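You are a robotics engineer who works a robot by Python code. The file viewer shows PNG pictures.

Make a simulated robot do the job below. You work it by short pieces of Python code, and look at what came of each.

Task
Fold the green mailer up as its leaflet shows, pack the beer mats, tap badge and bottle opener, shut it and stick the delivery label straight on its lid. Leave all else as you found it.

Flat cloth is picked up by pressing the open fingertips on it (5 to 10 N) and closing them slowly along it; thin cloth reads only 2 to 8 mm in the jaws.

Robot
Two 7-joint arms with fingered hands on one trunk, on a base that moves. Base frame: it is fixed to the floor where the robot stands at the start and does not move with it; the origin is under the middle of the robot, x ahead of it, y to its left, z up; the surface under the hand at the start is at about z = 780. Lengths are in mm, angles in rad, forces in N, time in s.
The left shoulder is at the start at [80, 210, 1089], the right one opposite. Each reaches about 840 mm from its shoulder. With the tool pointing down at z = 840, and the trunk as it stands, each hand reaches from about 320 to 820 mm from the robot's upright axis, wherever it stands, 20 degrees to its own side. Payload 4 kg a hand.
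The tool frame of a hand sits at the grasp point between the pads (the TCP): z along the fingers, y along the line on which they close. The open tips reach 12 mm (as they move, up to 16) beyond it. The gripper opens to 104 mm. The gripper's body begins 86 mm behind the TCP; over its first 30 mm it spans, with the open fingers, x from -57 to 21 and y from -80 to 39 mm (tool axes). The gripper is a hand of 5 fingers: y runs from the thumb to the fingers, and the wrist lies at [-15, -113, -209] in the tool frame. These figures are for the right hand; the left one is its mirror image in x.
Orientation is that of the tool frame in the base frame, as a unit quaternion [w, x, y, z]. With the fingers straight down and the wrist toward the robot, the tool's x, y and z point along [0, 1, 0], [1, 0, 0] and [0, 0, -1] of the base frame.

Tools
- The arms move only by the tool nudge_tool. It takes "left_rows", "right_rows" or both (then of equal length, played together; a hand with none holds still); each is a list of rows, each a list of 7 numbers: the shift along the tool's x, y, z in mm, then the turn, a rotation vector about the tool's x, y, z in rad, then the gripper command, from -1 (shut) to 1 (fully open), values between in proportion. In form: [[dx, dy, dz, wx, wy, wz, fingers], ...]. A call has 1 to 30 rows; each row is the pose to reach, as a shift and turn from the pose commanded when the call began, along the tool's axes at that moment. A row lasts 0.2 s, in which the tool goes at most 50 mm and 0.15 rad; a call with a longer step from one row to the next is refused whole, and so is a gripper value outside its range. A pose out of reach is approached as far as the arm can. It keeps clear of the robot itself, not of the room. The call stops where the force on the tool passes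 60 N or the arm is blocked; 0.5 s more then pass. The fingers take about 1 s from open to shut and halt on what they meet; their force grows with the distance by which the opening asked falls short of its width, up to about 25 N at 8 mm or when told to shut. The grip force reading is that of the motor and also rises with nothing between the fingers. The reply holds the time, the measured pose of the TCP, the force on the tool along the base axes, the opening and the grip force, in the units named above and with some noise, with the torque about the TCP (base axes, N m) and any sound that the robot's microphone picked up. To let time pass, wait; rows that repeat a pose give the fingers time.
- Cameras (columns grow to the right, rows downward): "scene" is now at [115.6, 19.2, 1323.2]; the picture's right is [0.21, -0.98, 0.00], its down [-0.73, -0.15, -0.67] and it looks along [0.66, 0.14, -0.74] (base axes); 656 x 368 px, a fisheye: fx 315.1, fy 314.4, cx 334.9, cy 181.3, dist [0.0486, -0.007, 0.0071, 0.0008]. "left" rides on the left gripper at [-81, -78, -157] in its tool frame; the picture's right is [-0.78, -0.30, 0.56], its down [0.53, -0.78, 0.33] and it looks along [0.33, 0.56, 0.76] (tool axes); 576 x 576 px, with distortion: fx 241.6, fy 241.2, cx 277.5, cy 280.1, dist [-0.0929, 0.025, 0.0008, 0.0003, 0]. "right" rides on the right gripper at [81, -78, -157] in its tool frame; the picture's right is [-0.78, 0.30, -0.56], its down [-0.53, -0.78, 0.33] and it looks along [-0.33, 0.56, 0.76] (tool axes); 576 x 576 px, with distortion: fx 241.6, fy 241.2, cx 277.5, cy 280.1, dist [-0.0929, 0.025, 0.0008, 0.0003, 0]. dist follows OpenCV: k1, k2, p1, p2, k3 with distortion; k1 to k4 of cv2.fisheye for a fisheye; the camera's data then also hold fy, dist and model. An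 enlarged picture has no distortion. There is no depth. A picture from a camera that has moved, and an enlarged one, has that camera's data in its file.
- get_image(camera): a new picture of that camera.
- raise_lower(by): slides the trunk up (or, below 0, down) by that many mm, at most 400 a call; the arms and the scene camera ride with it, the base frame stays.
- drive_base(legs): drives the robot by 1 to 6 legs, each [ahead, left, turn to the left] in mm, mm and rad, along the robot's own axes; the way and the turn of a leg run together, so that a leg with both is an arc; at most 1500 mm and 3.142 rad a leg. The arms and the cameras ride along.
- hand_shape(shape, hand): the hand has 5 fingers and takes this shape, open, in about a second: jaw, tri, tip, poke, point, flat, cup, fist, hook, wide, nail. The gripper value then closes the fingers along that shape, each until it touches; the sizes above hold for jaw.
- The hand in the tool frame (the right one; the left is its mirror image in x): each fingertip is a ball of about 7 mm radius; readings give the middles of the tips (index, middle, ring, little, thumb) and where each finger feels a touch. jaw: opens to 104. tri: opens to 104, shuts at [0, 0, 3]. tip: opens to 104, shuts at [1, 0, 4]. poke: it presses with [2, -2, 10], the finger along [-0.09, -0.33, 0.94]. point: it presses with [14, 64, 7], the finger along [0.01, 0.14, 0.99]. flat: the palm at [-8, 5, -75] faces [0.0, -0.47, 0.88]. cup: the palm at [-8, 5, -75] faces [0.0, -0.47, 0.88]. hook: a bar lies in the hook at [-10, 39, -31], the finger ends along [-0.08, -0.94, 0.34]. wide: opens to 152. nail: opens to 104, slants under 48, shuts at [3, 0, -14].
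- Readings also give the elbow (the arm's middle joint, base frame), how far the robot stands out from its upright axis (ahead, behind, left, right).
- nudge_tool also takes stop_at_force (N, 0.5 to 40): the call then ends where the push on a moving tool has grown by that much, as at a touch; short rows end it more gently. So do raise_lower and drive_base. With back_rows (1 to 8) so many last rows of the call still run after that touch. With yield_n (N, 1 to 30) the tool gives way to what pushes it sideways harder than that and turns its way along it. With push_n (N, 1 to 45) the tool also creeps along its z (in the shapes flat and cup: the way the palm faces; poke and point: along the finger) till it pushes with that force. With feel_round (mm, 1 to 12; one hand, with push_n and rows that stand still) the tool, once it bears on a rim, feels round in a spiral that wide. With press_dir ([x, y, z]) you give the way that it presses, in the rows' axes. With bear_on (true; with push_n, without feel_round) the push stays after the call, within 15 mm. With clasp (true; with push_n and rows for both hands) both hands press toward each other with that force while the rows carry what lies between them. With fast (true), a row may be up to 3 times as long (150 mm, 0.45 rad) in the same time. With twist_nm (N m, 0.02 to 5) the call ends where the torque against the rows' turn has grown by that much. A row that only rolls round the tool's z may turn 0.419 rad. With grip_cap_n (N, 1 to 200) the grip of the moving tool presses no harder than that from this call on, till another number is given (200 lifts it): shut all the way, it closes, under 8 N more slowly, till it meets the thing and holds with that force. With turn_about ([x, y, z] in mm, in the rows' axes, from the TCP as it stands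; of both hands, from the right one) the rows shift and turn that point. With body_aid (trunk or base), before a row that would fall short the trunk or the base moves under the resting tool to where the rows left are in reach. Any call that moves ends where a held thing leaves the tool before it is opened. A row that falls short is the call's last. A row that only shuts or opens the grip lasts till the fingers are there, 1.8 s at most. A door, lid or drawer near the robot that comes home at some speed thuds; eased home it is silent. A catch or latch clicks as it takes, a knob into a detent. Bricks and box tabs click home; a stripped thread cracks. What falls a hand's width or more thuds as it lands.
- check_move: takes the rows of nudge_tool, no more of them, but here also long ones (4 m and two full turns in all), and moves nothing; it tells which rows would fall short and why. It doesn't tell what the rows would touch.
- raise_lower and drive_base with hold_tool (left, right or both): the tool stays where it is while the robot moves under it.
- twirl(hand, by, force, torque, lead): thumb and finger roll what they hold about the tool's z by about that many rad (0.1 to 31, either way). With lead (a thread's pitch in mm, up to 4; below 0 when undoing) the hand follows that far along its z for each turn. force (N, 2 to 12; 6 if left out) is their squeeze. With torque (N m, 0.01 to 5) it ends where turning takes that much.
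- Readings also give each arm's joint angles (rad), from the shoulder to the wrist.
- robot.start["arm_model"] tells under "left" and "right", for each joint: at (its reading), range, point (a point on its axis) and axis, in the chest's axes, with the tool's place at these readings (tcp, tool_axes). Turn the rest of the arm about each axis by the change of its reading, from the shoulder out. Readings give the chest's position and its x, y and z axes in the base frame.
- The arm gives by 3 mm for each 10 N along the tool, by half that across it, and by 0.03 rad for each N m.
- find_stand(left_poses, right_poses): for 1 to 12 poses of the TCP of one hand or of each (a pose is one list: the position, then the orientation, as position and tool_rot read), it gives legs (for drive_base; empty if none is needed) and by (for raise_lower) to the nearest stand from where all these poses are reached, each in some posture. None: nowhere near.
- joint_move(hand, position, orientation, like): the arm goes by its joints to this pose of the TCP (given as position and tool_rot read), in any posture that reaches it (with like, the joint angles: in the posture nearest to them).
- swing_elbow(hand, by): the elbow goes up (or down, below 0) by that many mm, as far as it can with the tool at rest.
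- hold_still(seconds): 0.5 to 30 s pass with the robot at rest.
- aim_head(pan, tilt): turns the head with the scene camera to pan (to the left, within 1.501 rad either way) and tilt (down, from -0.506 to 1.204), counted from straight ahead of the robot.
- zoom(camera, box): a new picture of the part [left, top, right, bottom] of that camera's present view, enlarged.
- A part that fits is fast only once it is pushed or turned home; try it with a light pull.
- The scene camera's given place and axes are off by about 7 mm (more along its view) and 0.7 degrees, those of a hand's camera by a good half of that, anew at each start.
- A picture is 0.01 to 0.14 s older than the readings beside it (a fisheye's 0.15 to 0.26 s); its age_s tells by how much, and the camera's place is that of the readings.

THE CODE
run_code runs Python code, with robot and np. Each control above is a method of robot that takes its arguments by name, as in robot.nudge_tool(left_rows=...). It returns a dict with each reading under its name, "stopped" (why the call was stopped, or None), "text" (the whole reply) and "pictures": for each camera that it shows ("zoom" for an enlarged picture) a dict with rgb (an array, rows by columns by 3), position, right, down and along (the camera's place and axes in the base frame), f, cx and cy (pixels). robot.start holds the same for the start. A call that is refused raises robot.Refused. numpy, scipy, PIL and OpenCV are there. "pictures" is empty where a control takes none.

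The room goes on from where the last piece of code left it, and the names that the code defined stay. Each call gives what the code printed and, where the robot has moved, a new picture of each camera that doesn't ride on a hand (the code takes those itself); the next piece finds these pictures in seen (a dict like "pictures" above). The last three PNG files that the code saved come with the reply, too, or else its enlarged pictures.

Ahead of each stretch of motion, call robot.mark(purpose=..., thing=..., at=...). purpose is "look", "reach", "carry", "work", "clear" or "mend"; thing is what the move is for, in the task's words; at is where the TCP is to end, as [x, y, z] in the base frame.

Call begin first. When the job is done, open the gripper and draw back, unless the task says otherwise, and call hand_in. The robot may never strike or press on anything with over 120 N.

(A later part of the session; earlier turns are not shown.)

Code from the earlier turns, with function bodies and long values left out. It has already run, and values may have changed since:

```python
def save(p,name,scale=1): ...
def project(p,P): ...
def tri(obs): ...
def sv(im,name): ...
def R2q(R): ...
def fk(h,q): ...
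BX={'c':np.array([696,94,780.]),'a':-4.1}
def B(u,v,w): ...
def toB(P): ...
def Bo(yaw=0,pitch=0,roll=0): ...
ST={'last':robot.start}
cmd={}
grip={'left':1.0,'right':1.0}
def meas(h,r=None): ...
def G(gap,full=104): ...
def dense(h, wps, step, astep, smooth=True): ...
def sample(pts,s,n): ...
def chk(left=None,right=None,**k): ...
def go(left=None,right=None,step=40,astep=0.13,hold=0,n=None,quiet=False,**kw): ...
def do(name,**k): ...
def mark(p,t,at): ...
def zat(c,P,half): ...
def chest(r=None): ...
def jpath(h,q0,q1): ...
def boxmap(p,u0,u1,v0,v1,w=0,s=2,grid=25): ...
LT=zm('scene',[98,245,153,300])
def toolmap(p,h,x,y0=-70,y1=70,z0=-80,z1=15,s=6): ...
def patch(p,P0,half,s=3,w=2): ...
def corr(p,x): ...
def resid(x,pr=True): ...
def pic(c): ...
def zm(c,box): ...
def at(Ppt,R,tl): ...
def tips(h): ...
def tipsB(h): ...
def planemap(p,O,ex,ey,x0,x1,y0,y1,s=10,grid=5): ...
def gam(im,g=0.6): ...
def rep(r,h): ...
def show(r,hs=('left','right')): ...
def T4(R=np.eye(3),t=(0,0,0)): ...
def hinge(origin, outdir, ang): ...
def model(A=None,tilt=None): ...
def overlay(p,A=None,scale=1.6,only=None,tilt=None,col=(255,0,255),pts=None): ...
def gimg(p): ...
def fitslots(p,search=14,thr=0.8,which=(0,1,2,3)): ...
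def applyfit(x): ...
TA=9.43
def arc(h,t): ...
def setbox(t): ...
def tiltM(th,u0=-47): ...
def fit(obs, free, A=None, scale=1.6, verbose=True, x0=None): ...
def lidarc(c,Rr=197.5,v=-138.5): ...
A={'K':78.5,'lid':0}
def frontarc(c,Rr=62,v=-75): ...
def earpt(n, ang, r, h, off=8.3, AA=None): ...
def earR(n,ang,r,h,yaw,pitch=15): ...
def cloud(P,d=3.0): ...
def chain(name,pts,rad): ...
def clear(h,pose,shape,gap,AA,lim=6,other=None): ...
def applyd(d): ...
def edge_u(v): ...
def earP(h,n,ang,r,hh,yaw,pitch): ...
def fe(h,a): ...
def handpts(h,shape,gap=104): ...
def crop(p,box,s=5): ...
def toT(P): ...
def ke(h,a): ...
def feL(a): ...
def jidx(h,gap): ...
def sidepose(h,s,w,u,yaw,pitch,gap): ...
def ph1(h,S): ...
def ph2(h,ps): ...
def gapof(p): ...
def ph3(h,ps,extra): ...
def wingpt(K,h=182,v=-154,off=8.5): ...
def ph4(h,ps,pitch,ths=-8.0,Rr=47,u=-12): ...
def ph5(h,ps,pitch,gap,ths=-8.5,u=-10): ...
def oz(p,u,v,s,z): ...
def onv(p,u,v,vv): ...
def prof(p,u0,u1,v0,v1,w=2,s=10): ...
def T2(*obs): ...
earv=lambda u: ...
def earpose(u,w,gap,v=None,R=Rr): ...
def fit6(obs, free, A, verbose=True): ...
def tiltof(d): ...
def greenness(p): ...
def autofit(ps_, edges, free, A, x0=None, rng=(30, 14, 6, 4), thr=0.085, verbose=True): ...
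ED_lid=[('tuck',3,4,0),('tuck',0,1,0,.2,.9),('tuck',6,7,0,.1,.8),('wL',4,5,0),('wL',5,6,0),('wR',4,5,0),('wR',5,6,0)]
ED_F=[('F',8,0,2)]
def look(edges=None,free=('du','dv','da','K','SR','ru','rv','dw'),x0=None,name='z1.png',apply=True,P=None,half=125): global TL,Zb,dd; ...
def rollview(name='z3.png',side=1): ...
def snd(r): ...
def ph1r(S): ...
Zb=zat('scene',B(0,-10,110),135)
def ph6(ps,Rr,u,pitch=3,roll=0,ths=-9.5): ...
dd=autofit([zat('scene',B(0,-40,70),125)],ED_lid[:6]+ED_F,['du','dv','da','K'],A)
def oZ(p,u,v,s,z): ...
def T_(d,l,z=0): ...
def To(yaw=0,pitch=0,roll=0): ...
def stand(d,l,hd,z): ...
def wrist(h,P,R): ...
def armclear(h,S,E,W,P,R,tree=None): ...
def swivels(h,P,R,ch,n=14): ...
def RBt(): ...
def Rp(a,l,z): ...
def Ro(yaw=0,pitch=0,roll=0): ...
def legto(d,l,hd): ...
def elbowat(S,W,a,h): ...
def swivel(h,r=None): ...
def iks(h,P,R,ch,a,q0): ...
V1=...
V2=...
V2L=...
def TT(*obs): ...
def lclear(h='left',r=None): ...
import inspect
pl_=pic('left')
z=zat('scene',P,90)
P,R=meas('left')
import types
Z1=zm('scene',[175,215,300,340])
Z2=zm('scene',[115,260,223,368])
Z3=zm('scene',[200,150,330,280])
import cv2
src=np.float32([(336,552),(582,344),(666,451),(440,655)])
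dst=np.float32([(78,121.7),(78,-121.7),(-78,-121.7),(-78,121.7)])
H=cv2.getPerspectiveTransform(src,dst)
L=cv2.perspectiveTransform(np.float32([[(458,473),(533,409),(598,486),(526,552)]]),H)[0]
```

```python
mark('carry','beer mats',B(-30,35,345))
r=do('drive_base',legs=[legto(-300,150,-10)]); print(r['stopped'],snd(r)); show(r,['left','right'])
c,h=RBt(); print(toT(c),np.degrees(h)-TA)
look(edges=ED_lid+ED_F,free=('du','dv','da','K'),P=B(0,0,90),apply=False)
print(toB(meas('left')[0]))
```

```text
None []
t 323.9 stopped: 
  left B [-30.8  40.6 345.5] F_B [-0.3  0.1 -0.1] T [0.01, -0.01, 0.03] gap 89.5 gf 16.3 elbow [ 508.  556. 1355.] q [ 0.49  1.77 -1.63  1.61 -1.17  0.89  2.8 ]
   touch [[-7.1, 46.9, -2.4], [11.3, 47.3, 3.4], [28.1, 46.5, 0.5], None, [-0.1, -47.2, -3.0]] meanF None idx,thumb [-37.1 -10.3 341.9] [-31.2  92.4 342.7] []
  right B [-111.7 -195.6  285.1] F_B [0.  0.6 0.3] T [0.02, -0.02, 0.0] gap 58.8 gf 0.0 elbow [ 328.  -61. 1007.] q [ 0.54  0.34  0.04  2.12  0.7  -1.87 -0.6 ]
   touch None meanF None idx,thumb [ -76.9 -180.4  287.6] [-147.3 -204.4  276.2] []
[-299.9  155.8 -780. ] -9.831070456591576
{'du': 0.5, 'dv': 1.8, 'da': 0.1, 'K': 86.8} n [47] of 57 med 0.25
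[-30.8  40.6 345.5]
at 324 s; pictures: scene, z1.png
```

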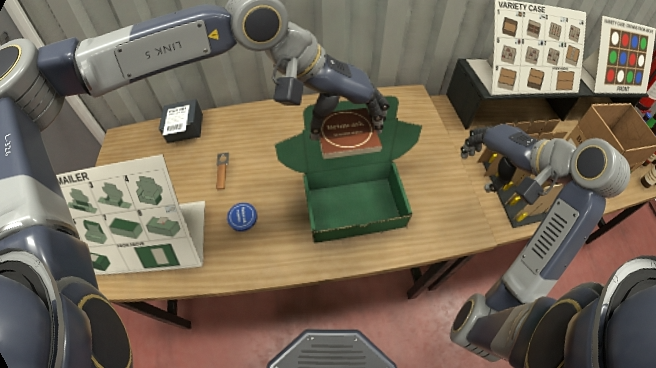

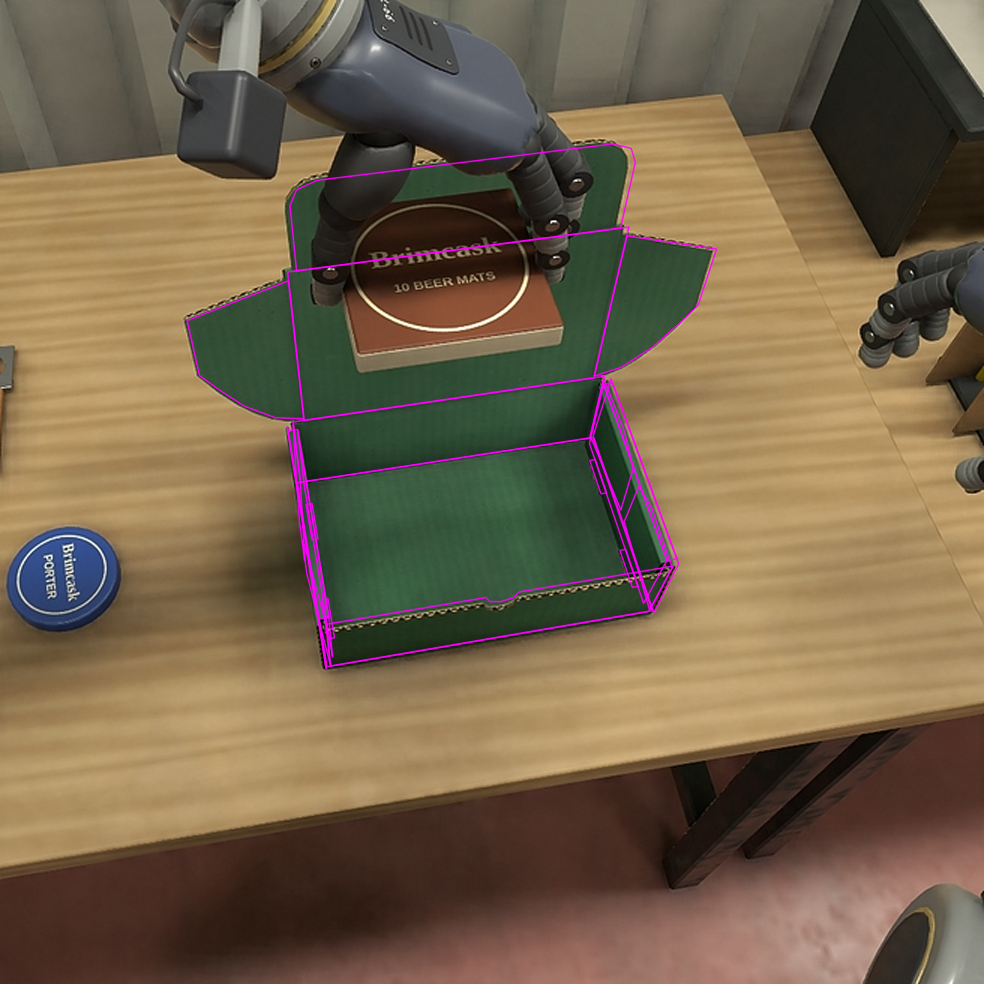

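```python
applyd(dd)
Zg=zat('scene',T_(200,312,10),35); Zo=zat('scene',T_(360,372,10),40); save(Zg,'a.png'); save(Zo,'b.png')
Rm=Bo(-90,0,0)
for u in (0,6,12):
    for w in (13,60,120,200): print(u,w,clear('left',(B(u,33,w),Rm),'jaw',104,A,lim=16))
chk(left=[(B(-12,34,200),Rm,grip['left']),(B(4,33,70),Rm,grip['left']),(B(6,33,13),Rm,grip['left'])]); print(grip)
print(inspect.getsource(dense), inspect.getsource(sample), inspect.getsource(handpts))
```

```text
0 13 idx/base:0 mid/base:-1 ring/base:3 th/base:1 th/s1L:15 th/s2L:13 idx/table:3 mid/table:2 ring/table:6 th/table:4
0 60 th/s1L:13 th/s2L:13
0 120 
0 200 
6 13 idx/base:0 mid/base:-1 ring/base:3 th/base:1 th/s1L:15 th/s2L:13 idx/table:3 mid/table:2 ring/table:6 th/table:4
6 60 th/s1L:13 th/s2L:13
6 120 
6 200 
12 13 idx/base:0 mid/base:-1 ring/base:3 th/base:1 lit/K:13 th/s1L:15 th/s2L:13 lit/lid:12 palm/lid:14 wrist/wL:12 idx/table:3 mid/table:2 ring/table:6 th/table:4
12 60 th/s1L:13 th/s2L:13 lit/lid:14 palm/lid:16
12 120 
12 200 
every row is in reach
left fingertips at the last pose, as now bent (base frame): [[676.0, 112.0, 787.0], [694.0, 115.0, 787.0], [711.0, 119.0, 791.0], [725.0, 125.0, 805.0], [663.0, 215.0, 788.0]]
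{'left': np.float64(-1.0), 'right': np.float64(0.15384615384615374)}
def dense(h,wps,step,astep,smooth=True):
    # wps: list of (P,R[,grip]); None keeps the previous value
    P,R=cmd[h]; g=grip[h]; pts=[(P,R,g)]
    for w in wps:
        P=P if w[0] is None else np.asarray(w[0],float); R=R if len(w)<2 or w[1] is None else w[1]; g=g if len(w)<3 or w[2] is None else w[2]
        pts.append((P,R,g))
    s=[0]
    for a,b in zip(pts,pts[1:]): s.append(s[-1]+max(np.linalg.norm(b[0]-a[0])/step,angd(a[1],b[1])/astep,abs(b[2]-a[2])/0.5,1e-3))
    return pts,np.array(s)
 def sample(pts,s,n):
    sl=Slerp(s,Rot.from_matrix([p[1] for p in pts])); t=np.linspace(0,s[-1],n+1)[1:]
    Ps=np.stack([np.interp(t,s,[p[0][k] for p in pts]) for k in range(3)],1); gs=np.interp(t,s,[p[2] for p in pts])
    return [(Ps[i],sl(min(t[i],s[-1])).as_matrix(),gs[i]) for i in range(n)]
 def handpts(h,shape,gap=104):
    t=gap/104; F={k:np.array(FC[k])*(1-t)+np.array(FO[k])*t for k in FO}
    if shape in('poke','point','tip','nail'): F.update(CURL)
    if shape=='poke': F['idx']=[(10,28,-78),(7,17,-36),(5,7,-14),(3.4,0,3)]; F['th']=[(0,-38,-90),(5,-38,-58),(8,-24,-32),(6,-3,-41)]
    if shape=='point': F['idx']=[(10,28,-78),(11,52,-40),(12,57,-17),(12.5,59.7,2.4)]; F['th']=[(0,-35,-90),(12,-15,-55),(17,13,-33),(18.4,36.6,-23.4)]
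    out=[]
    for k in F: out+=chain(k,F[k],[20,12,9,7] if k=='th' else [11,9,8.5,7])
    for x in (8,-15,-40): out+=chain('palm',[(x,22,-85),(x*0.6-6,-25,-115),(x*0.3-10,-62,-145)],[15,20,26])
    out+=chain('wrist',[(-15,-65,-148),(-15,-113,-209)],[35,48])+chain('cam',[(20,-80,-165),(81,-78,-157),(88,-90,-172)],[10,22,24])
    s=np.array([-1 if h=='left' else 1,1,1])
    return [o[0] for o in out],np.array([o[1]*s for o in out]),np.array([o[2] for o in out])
at 324 s; pictures: scene, a.png, b.png
```

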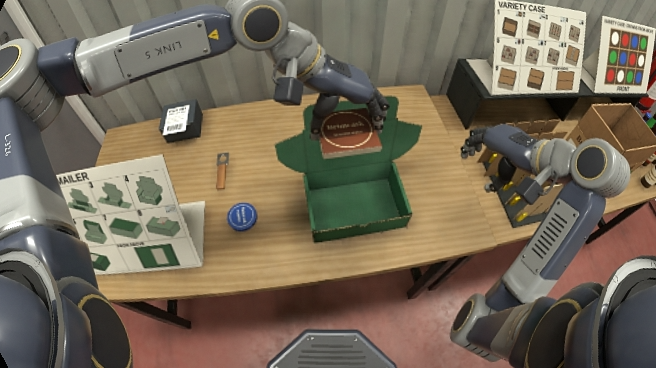

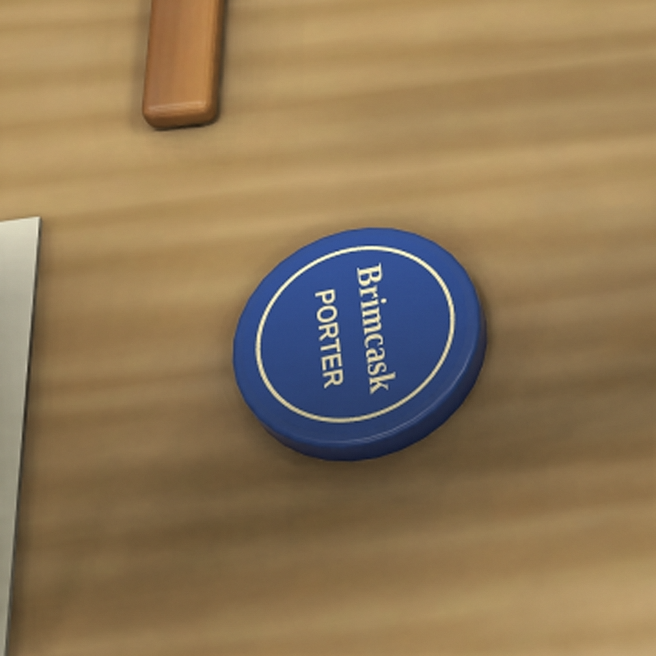

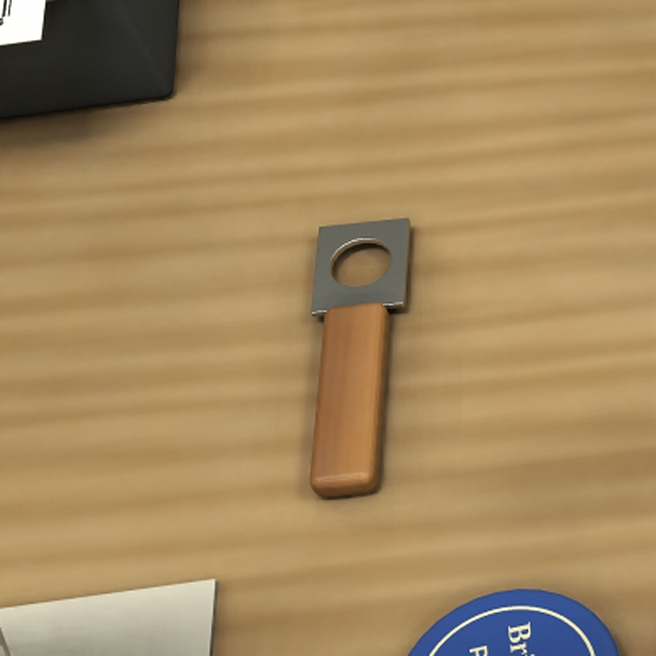

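```python
mark('carry','beer mats',B(8,35,14))
go(left=[(B(-10,36,200),Rm),(B(4,35,80),Rm),(B(8,35,32),Rm)],step=36,quiet=True)
r=go(left=[(B(8,35,13.5),Rm)],step=5,stop_at_force=5); lclear('left')
z=zat('scene',B(0,20,30),70); save(z,'a.png',1.2); save(pic('left'),'b.png',1.4)
```

```text
t 327.7 stopped: stopped in row 4 (left hand): the force on the tool changed by as much as was asked; the commanded pose now li
  left B [ 9.  32.5 16.5] F_B [ 0.2 -0.5  0. ] T [0.0, -0.07, -0.04] gap 89.6 gf 16.0 elbow [ 505.  491. 1149.] q [ 0.29  1.04 -1.88  0.96 -1.27  0.55  2.16]
   touch [[-5.5, 47.0, -2.4], [10.9, 46.5, 4.7], [28.0, 46.8, 1.1], None, [0.2, -46.4, -2.8]] meanF None idx,thumb [  3.5 -19.4  12.9] [ 9.4 84.2 13.8] []
left swivel 91 clear [129, 107, 207] T [186.4  46.5  16.5] chest z 1295.3
at 328 s; pictures: scene, a.png, b.png
```

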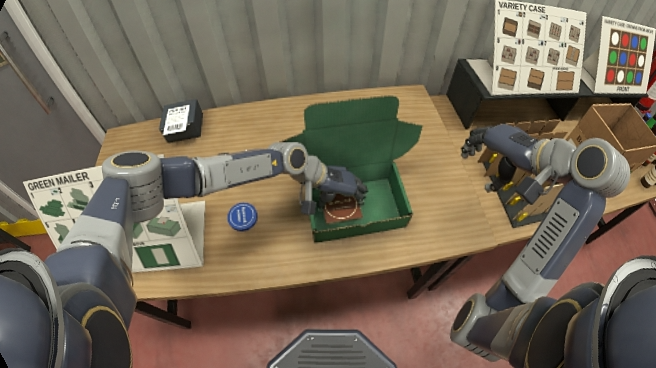

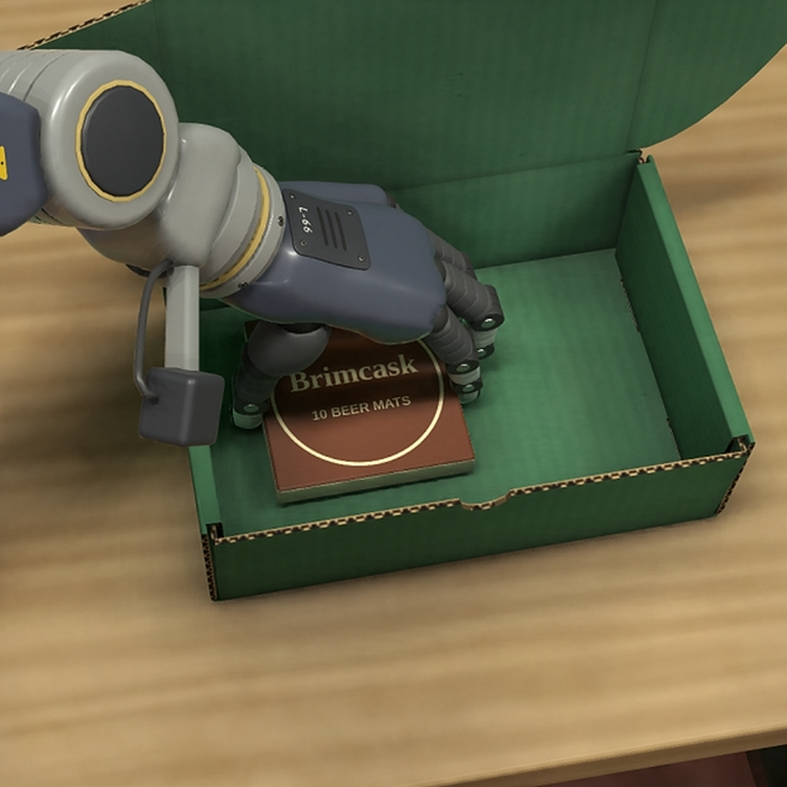

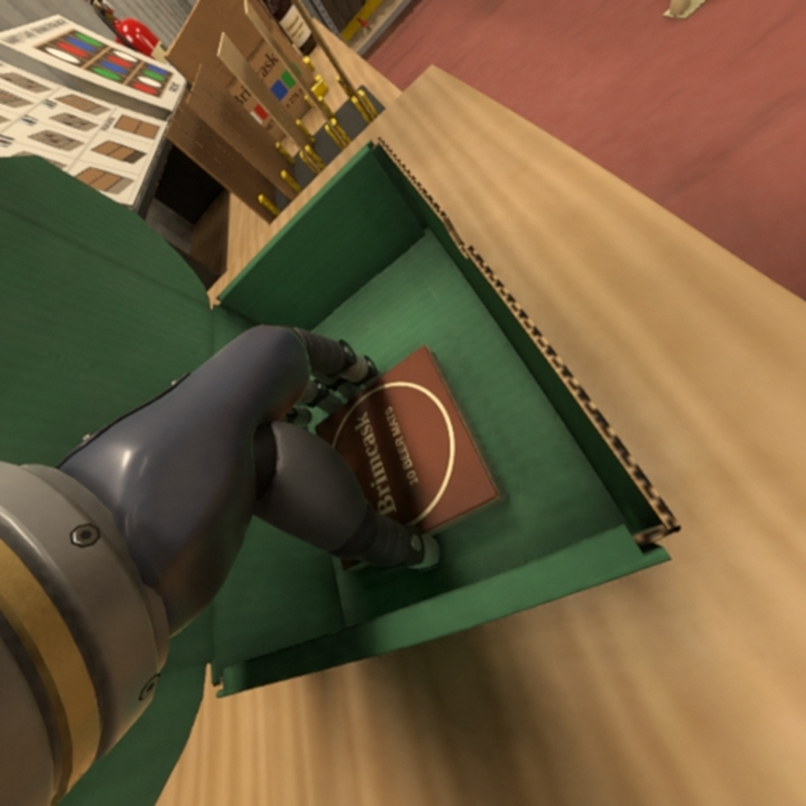

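```python
print('badge tri',TT((Zg,355,333,1),(V2['badge'],378,317,1)),TT((Zg,355,333,1),(Z3,609,401,1.3)))
for zz in (790,793,796): print(zz,toT(oZ(Zg,355,333,1,zz)).round(1),toT(oZ(V2['badge'],378,317,1,zz)).round(1),toT(oZ(Z3,609,401,1.3,zz)).round(1))
print('edge',[toT(oZ(Zg,u,v,1,791)).round(1) for u,v in [(233,358),(375,228),(485,320)]])
print('hole',TT((Zo,361,262,1),(V2['opener'],315,260,1)),TT((Zo,361,262,1),(V1['opener'],381,290,1)))
print('handle',[toT(oZ(Zo,u,v,1,791)).round(1) for u,v in [(311,484),(381,478),(327,307),(389,305)]],toT(oZ(Zo,361,262,1,787)).round(1))
am=robot.start['arm_model']['left']; print(am if isinstance(am,str) else {k:v for k,v in am.items()})
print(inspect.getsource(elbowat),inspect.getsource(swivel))
```

```text
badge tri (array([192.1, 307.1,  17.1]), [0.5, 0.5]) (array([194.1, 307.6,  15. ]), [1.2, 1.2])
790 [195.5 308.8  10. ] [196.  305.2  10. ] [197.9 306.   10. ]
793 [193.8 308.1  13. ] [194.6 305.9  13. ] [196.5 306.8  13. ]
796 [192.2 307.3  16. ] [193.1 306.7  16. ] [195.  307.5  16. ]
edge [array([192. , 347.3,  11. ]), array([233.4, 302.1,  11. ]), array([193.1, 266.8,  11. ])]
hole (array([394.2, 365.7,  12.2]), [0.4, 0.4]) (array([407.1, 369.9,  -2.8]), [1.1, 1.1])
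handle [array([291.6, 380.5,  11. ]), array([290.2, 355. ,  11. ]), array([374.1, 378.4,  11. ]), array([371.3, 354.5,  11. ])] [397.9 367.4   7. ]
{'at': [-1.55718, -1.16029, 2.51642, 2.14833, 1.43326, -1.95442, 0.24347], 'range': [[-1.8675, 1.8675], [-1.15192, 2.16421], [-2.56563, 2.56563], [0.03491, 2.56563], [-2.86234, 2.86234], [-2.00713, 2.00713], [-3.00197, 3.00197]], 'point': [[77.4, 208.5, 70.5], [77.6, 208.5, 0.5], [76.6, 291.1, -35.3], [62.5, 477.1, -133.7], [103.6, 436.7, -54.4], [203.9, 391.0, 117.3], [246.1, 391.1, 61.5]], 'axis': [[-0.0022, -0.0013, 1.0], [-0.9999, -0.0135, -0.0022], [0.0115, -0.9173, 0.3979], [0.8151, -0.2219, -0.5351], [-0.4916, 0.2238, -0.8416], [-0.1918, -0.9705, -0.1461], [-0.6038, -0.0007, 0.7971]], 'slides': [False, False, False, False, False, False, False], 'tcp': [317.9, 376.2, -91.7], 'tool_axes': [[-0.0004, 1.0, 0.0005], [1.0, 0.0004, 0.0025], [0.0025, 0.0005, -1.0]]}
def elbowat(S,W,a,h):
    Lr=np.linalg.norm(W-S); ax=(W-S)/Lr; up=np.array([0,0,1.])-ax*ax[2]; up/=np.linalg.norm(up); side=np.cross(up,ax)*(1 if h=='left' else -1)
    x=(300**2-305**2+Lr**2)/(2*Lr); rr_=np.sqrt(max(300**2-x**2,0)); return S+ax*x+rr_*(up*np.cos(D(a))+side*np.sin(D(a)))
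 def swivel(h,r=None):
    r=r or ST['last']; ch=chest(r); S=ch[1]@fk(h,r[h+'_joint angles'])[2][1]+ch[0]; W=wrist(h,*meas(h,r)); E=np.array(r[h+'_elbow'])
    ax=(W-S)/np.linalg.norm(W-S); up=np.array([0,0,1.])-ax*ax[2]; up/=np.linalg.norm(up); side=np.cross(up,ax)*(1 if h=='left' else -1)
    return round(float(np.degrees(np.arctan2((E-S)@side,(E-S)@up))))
at 328 s; pictures: none, as the robot has not moved
```

```python
RNG={h:np.array(robot.start['arm_model'][h]['range']) for h in ('left','right')}
def sols(h,P,R,ch=None,sw=(50,70,90,110,130),seeds=None,pr=True):
    ch=ch or chest(); out=[]; sg=1 if h=='left' else -1
    seeds=seeds or ([[0.3,1.0,-1.9,1.2,-1.3,0.6,2.2],[0.9,1.5,-2.3,1.7,0.5,-0.8,1.8],[0.5,0.8,-1.5,1.5,1.9,-0.7,-1.0],[0.,0.5,-1,1.5,0,-1.2,0.5]] if h=='left' else [ST['last']['right_joint angles'],[-0.3,-1.0,1.9,1.2,1.3,0.6,-2.2],[-0.9,-1.5,2.3,1.7,-0.5,-0.8,-1.8]])
    for a in sw:
        seen_=[]
        for s in seeds:
            q,e=iks(h,P,R,ch,a,np.array(s,float)); q=(q+np.pi)%(2*np.pi)-np.pi
            if e>3 or any(np.abs(q-k).max()<0.1 for k in seen_): continue
            seen_.append(q); m=min((q-RNG[h][:,0]).min(),(RNG[h][:,1]-q).min())
            p,r_,pts=fk(h,q); S=ch[1]@pts[1]+ch[0]; E=ch[1]@pts[3]+ch[0]
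            cl=armclear(h,S,E,wrist(h,P,R),P,R); out.append((a,q,m,cl))
            if pr and m>-0.3: print('  sw',a,q.round(2),'margin',round(m,2),cl)
    return out
PB=T_(194,307.5,11); PO=T_(350,367,11)
for nm,P,R in [('badge -30',PB,To(-30)),('badge -15',PB,To(-15)),('badge 0',PB,To(0)),('badge 30',PB,To(30)),('box badge 0',B(0,-58,14),Bo(0)),('box badge -30',B(0,-58,14),Bo(-30)),('op 70',PO,To(70)),('op 90',PO,To(90)),('op-90',PO,To(-90)),('op -90 roll',PO,To(-90,0,0))]:
    print(nm); sols('left',P,R)
```

```text
badge -30
  sw 50 [ 0.8  1.4 -2.6  1.5 -0.2 -0.3  2. ] margin 0.01 [218, 41, 28]
  sw 50 [ 0.8  1.4 -2.6  1.5  2.9  0.3 -1.2] margin -0.07 [218, 41, 28]
  sw 70 [ 1.   1.2 -2.4  1.5 -2.9  0.3 -1.9] margin -0.03 [227, 41, 28]
  sw 70 [ 1.   1.2 -2.4  1.5  0.2 -0.3  1.2] margin 0.21 [227, 41, 28]
  sw 90 [ 1.2  1.  -2.2  1.5 -2.6  0.4 -2.5] margin 0.28 [249, 41, 28]
  sw 90 [ 1.2  1.  -2.2  1.5  0.6 -0.4  0.6] margin 0.4 [249, 41, 28]
  sw 110 [ 1.4  0.8 -2.   1.5 -2.5  0.6 -3. ] margin 0.05 [269, 41, 28]
  sw 110 [ 1.4  0.8 -2.   1.5  0.7 -0.6  0.2] margin 0.52 [267, 41, 28]
  sw 130 [ 1.5  0.6 -1.8  1.5 -2.5  0.7  3. ] margin -0.02 [283, 41, 28]
  sw 130 [ 1.5  0.6 -1.8  1.5  0.7 -0.7 -0.1] margin 0.39 [283, 41, 28]
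badge -15
  sw 50 [ 0.8  1.4 -2.6  1.5 -0.  -0.6  2.1] margin -0.01 [210, 65, 47]
  sw 50 [ 0.8  1.4 -2.6  1.5  3.1  0.6 -1.1] margin -0.25 [210, 65, 47]
  sw 70 [ 1.   1.2 -2.4  1.5  0.1 -0.6  1.6] margin 0.19 [216, 65, 47]
  sw 70 [ 1.   1.2 -2.4  1.5 -3.   0.6 -1.5] margin -0.18 [216, 65, 47]
  sw 90 [ 1.2  1.  -2.2  1.5 -2.9  0.6 -2. ] margin -0.07 [239, 65, 47]
  sw 90 [ 1.2  1.  -2.2  1.5  0.2 -0.6  1.2] margin 0.36 [239, 65, 47]
  sw 110 [ 1.3  0.8 -2.1  1.5 -2.9  0.7 -2.4] margin 0.0 [263, 65, 47]
  sw 110 [ 1.3  0.8 -2.1  1.5  0.3 -0.7  0.8] margin 0.51 [263, 65, 47]
  sw 130 [ 1.5  0.6 -1.9  1.5 -2.8  0.7 -2.7] margin 0.03 [282, 65, 47]
  sw 130 [ 1.5  0.6 -1.9  1.5  0.3 -0.7  0.4] margin 0.39 [282, 65, 47]
badge 0
  sw 50 [ 0.7  1.4 -2.6  1.6  0.1 -0.8  2.2] margin -0.01 [199, 88, 60]
  sw 50 [ 0.7  1.4 -2.6  1.6 -3.   0.8 -0.9] margin -0.13 [199, 88, 60]
  sw 70 [ 0.9  1.2 -2.4  1.6  0.1 -0.8  1.9] margin 0.17 [201, 87, 60]
  sw 70 [ 0.9  1.2 -2.4  1.6 -3.   0.8 -1.3] margin -0.14 [201, 87, 60]
  sw 90 [ 1.1  1.  -2.2  1.6  0.1 -0.8  1.5] margin 0.34 [221, 88, 60]
  sw 90 [ 1.1  1.  -2.2  1.6 -3.   0.8 -1.6] margin -0.16 [221, 88, 60]
  sw 110 [ 1.2  0.8 -2.1  1.6 -3.   0.8 -1.9] margin -0.19 [246, 89, 60]
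  sw 110 [ 1.2  0.8 -2.1  1.6  0.1 -0.8  1.2] margin 0.48 [246, 89, 60]
  sw 130 [ 1.4  0.6 -2.   1.6 -3.1  0.9 -2.2] margin -0.23 [272, 89, 60]
  sw 130 [ 1.4  0.6 -2.   1.6  0.1 -0.9  0.9] margin 0.46 [272, 89, 60]
badge 30
  sw 50 [ 0.5  1.4 -2.6  1.5  0.6 -1.   2.5] margin 0.01 [183, 112, 60]
  sw 50 [ 0.5  1.4 -2.6  1.5 -2.5  1.  -0.6] margin 0.01 [183, 112, 60]
  sw 70 [ 0.7  1.2 -2.4  1.5  0.4 -1.1  2.3] margin 0.21 [169, 106, 60]
  sw 70 [ 0.7  1.2 -2.4  1.5 -2.7  1.1 -0.9] margin 0.16 [169, 106, 60]
  sw 90 [ 0.8  1.  -2.2  1.5  0.3 -1.2  2. ] margin 0.38 [179, 107, 60]
  sw 90 [ 0.8  1.  -2.2  1.5 -2.9  1.2 -1.1] margin -0.0 [179, 107, 60]
  sw 110 [ 1.   0.8 -2.   1.5 -3.   1.3 -1.3] margin -0.19 [203, 113, 60]
  sw 110 [ 1.   0.8 -2.   1.5  0.1 -1.3  1.8] margin 0.55 [203, 113, 60]
  sw 130 [ 1.1  0.6 -1.9  1.5 -0.1 -1.3  1.6] margin 0.7 [230, 121, 60]
box badge 0
  sw 50 [-0.5  1.3 -2.4  0.8 -2.   0.9 -1.1] margin 0.17 [289, 294, 409]
  sw 50 [-0.5  1.3 -2.4  0.8  1.1 -0.9  2. ] margin 0.17 [289, 294, 409]
  sw 70 [-0.4  1.2 -2.1  0.8 -2.3  1.  -1.2] margin 0.46 [246, 251, 409]
  sw 70 [-0.4  1.2 -2.1  0.8  0.8 -1.   1.9] margin 0.46 [246, 251, 409]
  sw 90 [-0.3  1.1 -1.8  0.8 -2.5  1.1 -1.3] margin 0.31 [216, 221, 409]
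  sw 90 [-0.3  1.1 -1.8  0.8  0.6 -1.1  1.8] margin 0.75 [216, 221, 409]
  sw 110 [-0.3  0.9 -1.5  0.8  0.3 -1.2  1.7] margin 0.77 [205, 210, 409]
  sw 110 [-0.3  0.9 -1.5  0.8 -2.8  1.2 -1.4] margin 0.04 [205, 210, 409]
  sw 130 [-0.4  0.8 -1.1  0.8  0.1 -1.2  1.6] margin 0.77 [211, 216, 409]
  sw 130 [-0.4  0.8 -1.1  0.8 -3.1  1.2 -1.6] margin -0.22 [211, 216, 409]
box badge -30
  sw 50 [-0.3  1.3 -2.4  1.  -2.3  0.6 -1.3] margin 0.14 [251, 255, 357]
  sw 50 [-0.3  1.3 -2.4  1.   0.8 -0.6  1.8] margin 0.14 [251, 255, 357]
  sw 70 [-0.2  1.2 -2.2  1.  -2.5  0.7 -1.5] margin 0.37 [203, 208, 357]
  sw 70 [-0.2  1.2 -2.2  1.   0.7 -0.7  1.6] margin 0.41 [203, 208, 357]
  sw 90 [-0.1  1.  -1.9  1.  -2.6  0.8 -1.7] margin 0.21 [169, 174, 357]
  sw 90 [-0.1  1.  -1.9  1.   0.5 -0.8  1.4] margin 0.69 [169, 174, 357]
  sw 110 [-0.1  0.9 -1.6  1.  -2.8  0.8 -1.9] margin 0.05 [162, 167, 357]
  sw 110 [-0.1  0.9 -1.6  1.   0.3 -0.8  1.2] margin 0.94 [162, 167, 357]
  sw 130 [-0.1  0.7 -1.3  1.  -3.   0.9 -2.1] margin -0.13 [174, 179, 357]
  sw 130 [-0.1  0.7 -1.3  1.   0.1 -0.9  1. ] margin 0.94 [174, 179, 357]
op 70
  sw 50 [ 0.2  1.2 -2.4  0.5  1.4 -1.1  2.1] margin 0.21 [149, 61, 60]
  sw 70 [ 0.3  1.1 -2.   0.5 -2.1  1.1 -1.1] margin 0.48 [136, 51, 60]
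  sw 70 [ 0.3  1.1 -2.   0.5  1.  -1.1  2. ] margin 0.48 [136, 51, 60]
  sw 90 [ 0.3  1.1 -1.7  0.5  0.7 -1.2  2. ] margin 0.48 [130, 45, 60]
  sw 110 [ 0.3  1.  -1.4  0.5 -2.7  1.3 -1.2] margin 0.13 [131, 46, 60]
  sw 110 [ 0.3  1.  -1.4  0.5  0.4 -1.3  1.9] margin 0.48 [131, 46, 60]
  sw 130 [ 0.3  0.9 -1.   0.5 -3.   1.3 -1.3] margin -0.18 [136, 53, 60]
  sw 130 [ 0.3  0.9 -1.   0.5  0.1 -1.3  1.8] margin 0.48 [136, 53, 60]
op 90
  sw 50 [-0.1  1.1 -0.9 -0.1 -2.8  1.2 -1.1] margin -0.16 [160, 92, 42]
  sw 50 [-0.1  1.1 -1.2 -0.1  0.6 -1.2  2. ] margin -0.16 [160, 92, 42]
  sw 50 [-0.1  1.1 -1.1 -0.1  0.4 -1.2  2. ] margin -0.16 [160, 91, 42]
  sw 70 [-0.1  1.1 -0.9 -0.1 -2.8  1.2 -1.1] margin -0.16 [160, 92, 42]
  sw 70 [-0.1  1.1 -1.2 -0.1  0.6 -1.2  2. ] margin -0.16 [160, 92, 42]
  sw 70 [-0.1  1.1 -1.1 -0.1  0.4 -1.2  2. ] margin -0.16 [160, 91, 42]
  sw 90 [-0.1  1.1 -0.9 -0.1 -2.8  1.2 -1.1] margin -0.16 [160, 92, 42]
  sw 90 [-0.1  1.1 -1.2 -0.1  0.6 -1.2  2. ] margin -0.16 [160, 92, 42]
  sw 90 [-0.1  1.1 -1.1 -0.1  0.4 -1.2  2. ] margin -0.16 [160, 91, 42]
  sw 110 [-0.1  1.1 -0.9 -0.1 -2.8  1.2 -1.1] margin -0.16 [160, 92, 42]
  sw 110 [-0.1  1.1 -1.2 -0.1  0.6 -1.2  2. ] margin -0.16 [160, 92, 42]
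  sw 110 [-0.1  1.1 -1.1 -0.1  0.4 -1.2  2. ] margin -0.16 [160, 91, 42]
  sw 130 [-0.1  1.1 -0.9 -0.1 -2.8  1.2 -1.1] margin -0.16 [160, 92, 42]
  sw 130 [-0.1  1.1 -1.2 -0.1  0.6 -1.2  2. ] margin -0.16 [160, 92, 42]
  sw 130 [-0.1  1.1 -1.1 -0.1  0.4 -1.2  2. ] margin -0.16 [160, 91, 42]
op-90
op -90 roll
at 328 s; pictures: none, as the robot has not moved
```

```python
def jcheck(h,q0,q1,AA=None,n=11,shape='jaw'):
    ch=chest()
    for t in np.linspace(0,1,n):
        q=np.array(q0)*(1-t)+np.array(q1)*t; p,r_,pts=fk(h,q); P=ch[1]@p+ch[0]; R=ch[1]@r_; S=ch[1]@pts[1]+ch[0]; E=ch[1]@pts[3]+ch[0]
        print(round(t,1),toB(P).round(0),'z-axis',R[:,2].round(2),armclear(h,S,E,wrist(h,P,R),P,R),clear(h,(P,R),shape,104,AA or A,lim=30))
P0=B(-10,45,160); q0,e=iks('left',P0,Rm,chest(),80,np.array(ST['last']['left_joint angles'])); print(q0,e)
P1=T_(190,295,130); R1=To(0); q1,e=iks('left',P1,R1,chest(),90,np.array([1.1,1.2,-2.2,1.7,0.1,-0.8,1.5])); print(q1,e)
jcheck('left',q0,q1)
```

```text
[ 0.4  1.4 -1.9  1.4 -1.3  0.6  2.5] 0
[ 1.1  1.2 -2.1  1.9  0.4 -1.1  1.4] 1
0.0 [-10.  45. 160.] z-axis [ 0.  0. -1.] [192, 159, 219] 
0.1 [-12.  26. 178.] z-axis [ 0.  -0.2 -1. ] [192, 149, 201] 
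0.2 [ -3.  16. 199.] z-axis [ 0.1 -0.3 -0.9] [193, 141, 184] lit/tuck:29
0.3 [ 16.  17. 217.] z-axis [ 0.1 -0.4 -0.9] [194, 134, 170] ring/lid:22 lit/lid:24 ring/tuck:18 lit/tuck:7 palm/tuck:18
0.4 [ 41.  31. 230.] z-axis [ 0.2 -0.5 -0.8] [197, 129, 158] mid/lid:21 ring/lid:22 idx/tuck:18 mid/tuck:1 ring/tuck:-9 lit/tuck:-10 palm/tuck:4
0.5 [ 67.  58. 232.] z-axis [ 0.3 -0.5 -0.8] [201, 126, 148] idx/lid:28 idx/tuck:-8 mid/tuck:-1 ring/tuck:-1 lit/tuck:6 palm/tuck:7
0.6 [ 86.  96. 224.] z-axis [ 0.4 -0.4 -0.8] [206, 125, 141] idx/tuck:-8 mid/tuck:11 ring/tuck:26 palm/tuck:16
0.7 [ 95. 141. 206.] z-axis [ 0.4 -0.3 -0.9] [213, 126, 137] idx/tuck:30
0.8 [ 87. 191. 181.] z-axis [ 0.3 -0.2 -0.9] [221, 129, 125] 
0.9 [ 62. 240. 154.] z-axis [ 0.2 -0.1 -1. ] [230, 134, 96] 
1.0 [ 19. 284. 128.] z-axis [-0.  0. -1.] [240, 140, 64]
at 328 s; pictures: none, as the robot has not moved
```

```python
P0=B(-30,130,180); R0=Bo(-75,22,0); q0,e=iks('left',P0,R0,chest(),80,np.array(ST['last']['left_joint angles'])); print(q0.round(2),e)
jcheck('left',q0,q1)
np.set_printoptions(precision=2,suppress=True)
for yaw,pit in [(-75,22),(-60,22),(-60,30),(-55,15)]:
    for sw in (70,90): print(yaw,pit,sw,iks('left',P0,Bo(yaw,pit,0),chest(),sw,q0))
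chk(left=[(B(8,35,110),Rm,1.0),(B(-12,60,165),Bo(-85,8)),(P0,R0)])
```

```text
[ 1.   1.4 -2.1  1.8 -0.8  0.2  1.9] 0
0.0 [-28. 130. 183.] z-axis [ 0.2 -0.3 -0.9] [242, 110, 112] 
0.1 [ -7. 125. 196.] z-axis [ 0.2 -0.4 -0.9] [241, 113, 115] lit/lid:30 lit/tuck:29
0.2 [ 15. 127. 205.] z-axis [ 0.3 -0.4 -0.9] [241, 116, 118] mid/lid:26 ring/lid:13 lit/lid:16 mid/tuck:26 ring/tuck:12 lit/tuck:10 ring/wL:18 lit/wL:22
0.3 [ 35. 136. 209.] z-axis [ 0.3 -0.4 -0.9] [240, 120, 122] idx/lid:16 mid/lid:3 ring/lid:4 lit/lid:27 idx/tuck:15 mid/tuck:1 ring/tuck:4 lit/tuck:24 idx/wL:23 mid/wL:9 ring/wL:10
0.4 [ 52. 150. 208.] z-axis [ 0.4 -0.3 -0.9] [240, 123, 123] idx/lid:-1 mid/lid:13 idx/tuck:1 mid/tuck:16 idx/wL:6 mid/wL:13 ring/wL:26
0.5 [ 64. 169. 201.] z-axis [ 0.4 -0.3 -0.9] [240, 126, 122] idx/lid:25 idx/wL:16 mid/wL:26
0.6 [ 70. 190. 191.] z-axis [ 0.3 -0.2 -0.9] [240, 128, 119] idx/wL:23
0.7 [ 69. 214. 177.] z-axis [ 0.3 -0.2 -0.9] [240, 131, 109] idx/wL:25
0.8 [ 60. 238. 160.] z-axis [ 0.2 -0.1 -1. ] [239, 134, 95] 
0.9 [ 43. 262. 144.] z-axis [ 0.1 -0.  -1. ] [239, 137, 80] 
1.0 [ 19. 284. 128.] z-axis [-0.  0. -1.] [240, 140, 64] 
-75 22 70 (array([ 0.93,  1.46, -2.21,  1.78,  0.11,  0.13,  1.11]), 0)
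-75 22 90 (array([ 1.07,  1.23, -2.02,  1.78, -1.22,  0.3 ,  2.23]), 0)
-60 22 70 (array([ 0.92,  1.46, -2.27,  1.92, -0.54, -0.28,  1.88]), 0)
-60 22 90 (array([ 1.09,  1.22, -2.11,  1.92,  0.38, -0.25,  0.73]), 0)
-60 30 70 (array([ 0.98,  1.39, -2.34,  1.89, -1.16, -0.35,  2.38]), 0)
-60 30 90 (array([ 1.17,  1.17, -2.19,  1.89, -0.59, -0.12,  1.59]), 0)
-55 15 70 (array([ 0.83,  1.51, -2.23,  1.96,  0.01, -0.4 ,  1.49]), 0)
-55 15 90 (array([ 0.99,  1.26, -2.06,  1.96,  0.43, -0.47,  0.82]), 1)
every row is in reach
left fingertips at the last pose, as now bent (base frame): [[635.0, 208.0, 975.0], [651.0, 215.0, 975.0], [666.0, 223.0, 977.0], [675.0, 238.0, 990.0], [600.0, 298.0, 937.0]]
at 328 s; pictures: scene
```

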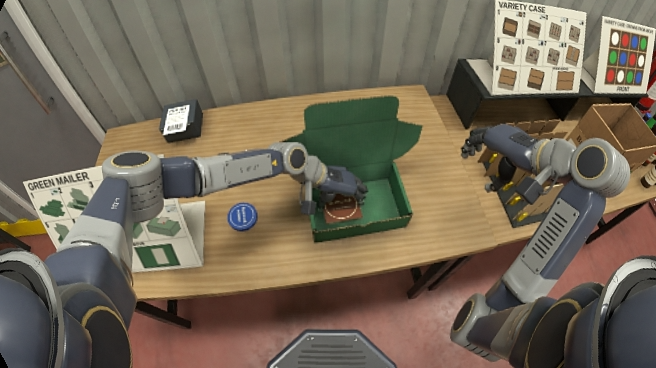

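```python
mark('clear','beer mats',B(8,35,120))
P,R=cmd['left']; grip['left']=G(86)
go(left=[(P,Rm,1.0)],n=2,hold=1,quiet=True)
go(left=[(B(8,33,50),Rm,1.0),(B(5,35,120),Rm,1.0)],step=35,quiet=True)
mark('reach','tap badge',PB)
r=go(left=[(B(-15,80,170),Bo(-82,12)),(B(-25,160,175),Bo(-55,28))],step=40); lclear('left')
```

```text
t 331.6 stopped: 
  left B [-24.21 160.24 174.4 ] F_B [ 0.42 -0.49 -0.5 ] T [-0.01, 0.02, -0.02] gap 104.1 gf 0.0 elbow [ 270.  642. 1118.] q [ 1.46  0.91 -2.08  1.92 -2.19  0.3   2.94]
   touch None meanF None idx,thumb [  2.   112.44 198.69] [-54.5  203.68 144.47] []
left swivel 113 clear [294, 139, 138] T [150.1 173.3 174.4] chest z 1295.1
at 332 s; pictures: scene
```

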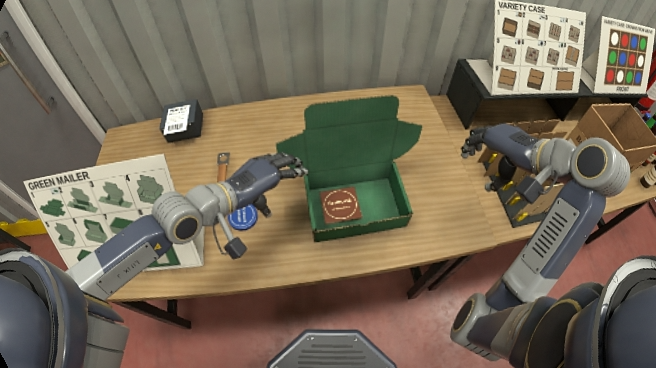

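```python
q0=np.array(ST['last']['left_joint angles'])
for sw,yaw in ((105,0),(90,0)):
    P1=T_(185,298,140); R1=To(yaw); q1,e=iks('left',P1,R1,chest(),sw,np.array([1.1,1.2,-2.2,1.7,0.1,-0.8,1.5])); print(q1,e)
    jcheck('left',q0,q1)
```

```text
[ 1.2   1.06 -1.95  1.94  0.35 -1.16  1.22] 1
0.0 [-25. 161. 175.] z-axis [ 0.33 -0.33 -0.89] [293, 140, 139] 
0.1 [-18. 140. 212.] z-axis [ 0.39 -0.45 -0.8 ] [288, 140, 141] 
0.2 [ -1. 132. 246.] z-axis [ 0.46 -0.53 -0.71] [284, 140, 142] 
0.3 [ 22. 137. 273.] z-axis [ 0.54 -0.54 -0.64] [280, 141, 142] 
0.4 [ 48. 152. 288.] z-axis [ 0.62 -0.51 -0.6 ] [275, 142, 140] 
0.5 [ 73. 174. 287.] z-axis [ 0.66 -0.43 -0.61] [271, 142, 133] 
0.6 [ 90. 200. 272.] z-axis [ 0.66 -0.33 -0.68] [267, 143, 118] 
0.7 [ 95. 227. 244.] z-axis [ 0.59 -0.23 -0.77] [262, 145, 98] 
0.8 [ 84. 250. 208.] z-axis [ 0.45 -0.13 -0.88] [258, 146, 78] 
0.9 [ 56. 270. 171.] z-axis [ 0.25 -0.06 -0.97] [254, 148, 66] 
1.0 [ 13. 284. 140.] z-axis [ 0. -0. -1.] [249, 150, 61] 
[ 1.1   1.26 -2.06  1.94  0.41 -1.08  1.44] 1
0.0 [-25. 161. 175.] z-axis [ 0.33 -0.33 -0.89] [293, 140, 139] 
0.1 [-23. 141. 206.] z-axis [ 0.36 -0.45 -0.82] [288, 140, 141] 
0.2 [-13. 131. 235.] z-axis [ 0.4  -0.53 -0.74] [283, 140, 142] 
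0.3 [  6. 132. 257.] z-axis [ 0.46 -0.57 -0.69] [278, 141, 142] ring/tuck:30
0.4 [ 28. 142. 268.] z-axis [ 0.51 -0.55 -0.66] [272, 141, 141] mid/tuck:28
0.5 [ 51. 159. 267.] z-axis [ 0.55 -0.5  -0.67] [267, 142, 136] 
0.6 [ 69. 181. 253.] z-axis [ 0.56 -0.41 -0.72] [262, 143, 125] 
0.7 [ 76. 206. 229.] z-axis [ 0.51 -0.31 -0.81] [257, 144, 108] 
0.8 [ 70. 233. 198.] z-axis [ 0.39 -0.2  -0.9 ] [253, 146, 89] 
0.9 [ 48. 260. 166.] z-axis [ 0.22 -0.1  -0.97] [249, 148, 74] 
1.0 [ 12. 285. 140.] z-axis [-0. -0. -1.] [245, 149, 61]
at 332 s; pictures: none, as the robot has not moved
```

```python
P1=T_(183,300,150); R1=To(0); q1,e=iks('left',P1,R1,chest(),105,np.array([1.2,1.06,-1.95,1.94,0.35,-1.16,1.22]))
r=do('joint_move',hand='left',position=[float(x) for x in P1],orientation=[float(x) for x in R2q(R1)],like=[float(x) for x in q1]); show(r,['left']); lclear('left')
Hb=zat('left',T_(194,307,13),70); save(Hb,'a.png'); Ho=zat('left',T_(350,367,10),70); save(Ho,'b.png')
print(project(Hb,T_(194,307.5,13)),project(Ho,T_(290,367.7,11)),project(Ho,T_(398,367,7)))
look(edges=ED_lid+ED_F,free=('du','dv','da','K'),P=B(0,0,90),apply=False)
```

```text
t 336.1 stopped: 
  left B [ 11.27 287.13 151.5 ] F_B [-0.08  0.12 -0.7 ] T [-0.01, -0.01, 0.0] gap 104.1 gf 0.1 elbow [ 333.  651. 1146.] q [ 1.23  1.03 -1.91  1.97  0.35 -1.2   1.17]
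   touch None meanF None idx,thumb [ 70.42 279.95 148.34] [-49.51 288.53 149.07] []
left swivel 108 clear [252, 155, 58] T [182.5 301.1 151.5] chest z 1296.8
[276.2  279.43] [326.07 408.23] [266.4  211.45]
{'du': 0.3, 'dv': -3.2, 'da': -0.1, 'K': 86.8} n [57] of 57 med 0.19
at 336 s; pictures: scene, a.png, b.png, z1.png
```

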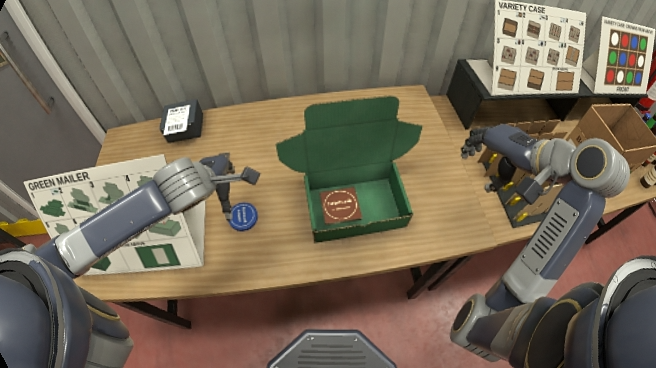

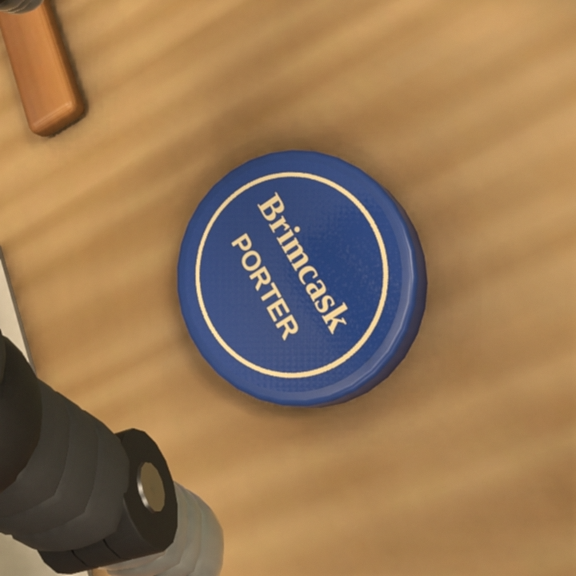

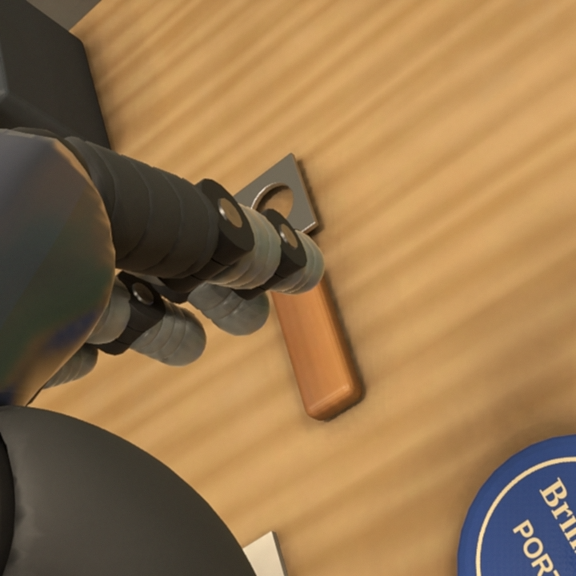

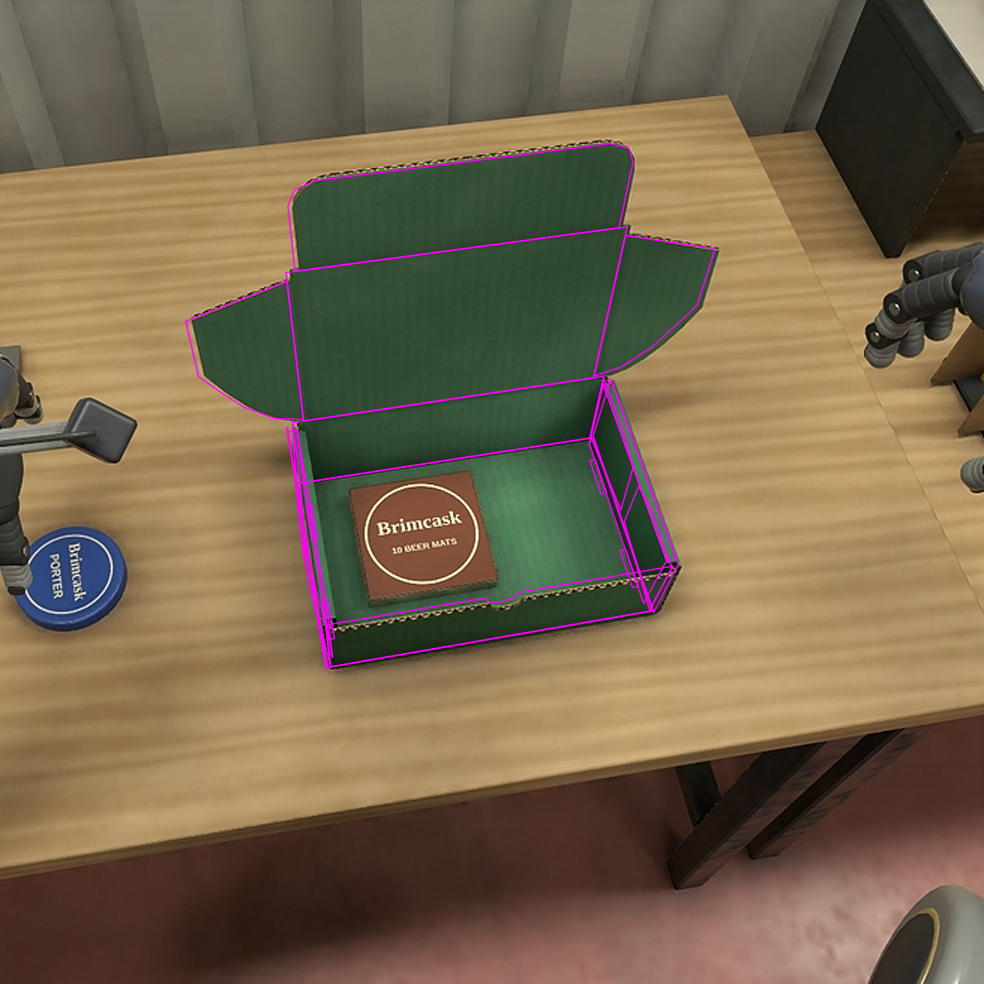

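```python
print(TT((Hb,292,275,1),(Zg,355,333,1)),TT((Hb,292,275,1),(V2['badge'],378,317,1)),toT(oZ(Hb,292,275,1,794)))
print([toT(oZ(Ho,u,v,1,791)).round(1) for u,v in [(307,408),(355,391),(275,295),(322,283)]],toT(oZ(Ho,293,153,1,787)),toT(oZ(Zo,410,218,1,787)))
z=zat('scene',B(0,60,40),50); save(z,'a.png',1.3)
print([toB(oZ(Zb,u,v,1.5,794)).round(1) for u,v in [(351,488),(470,472),(497,583),(369,601)]])
z2=zat('right',B(0,40,40),90); save(z2,'b.png',1.3)
```

```text
(array([195.2, 306.4,   8.6]), [2.8, 2.8]) (array([195.9, 304.3,   7.4]), [1.2, 1.2]) [192.64 301.9   14.  ]
[array([294.9, 375.6,  11. ]), array([289.4, 353.6,  11. ]), array([351.5, 373.8,  11. ]), array([342.1, 351.2,  11. ])] [417.33 344.65   7.  ] [417.74 348.65   7.  ]
[array([57.3, 78.9, 14. ]), array([ 55., -13.,  14.]), array([-40.5, -11.4,  14. ]), array([-37.7,  81.5,  14. ])]
at 336 s; pictures: a.png, b.png
```

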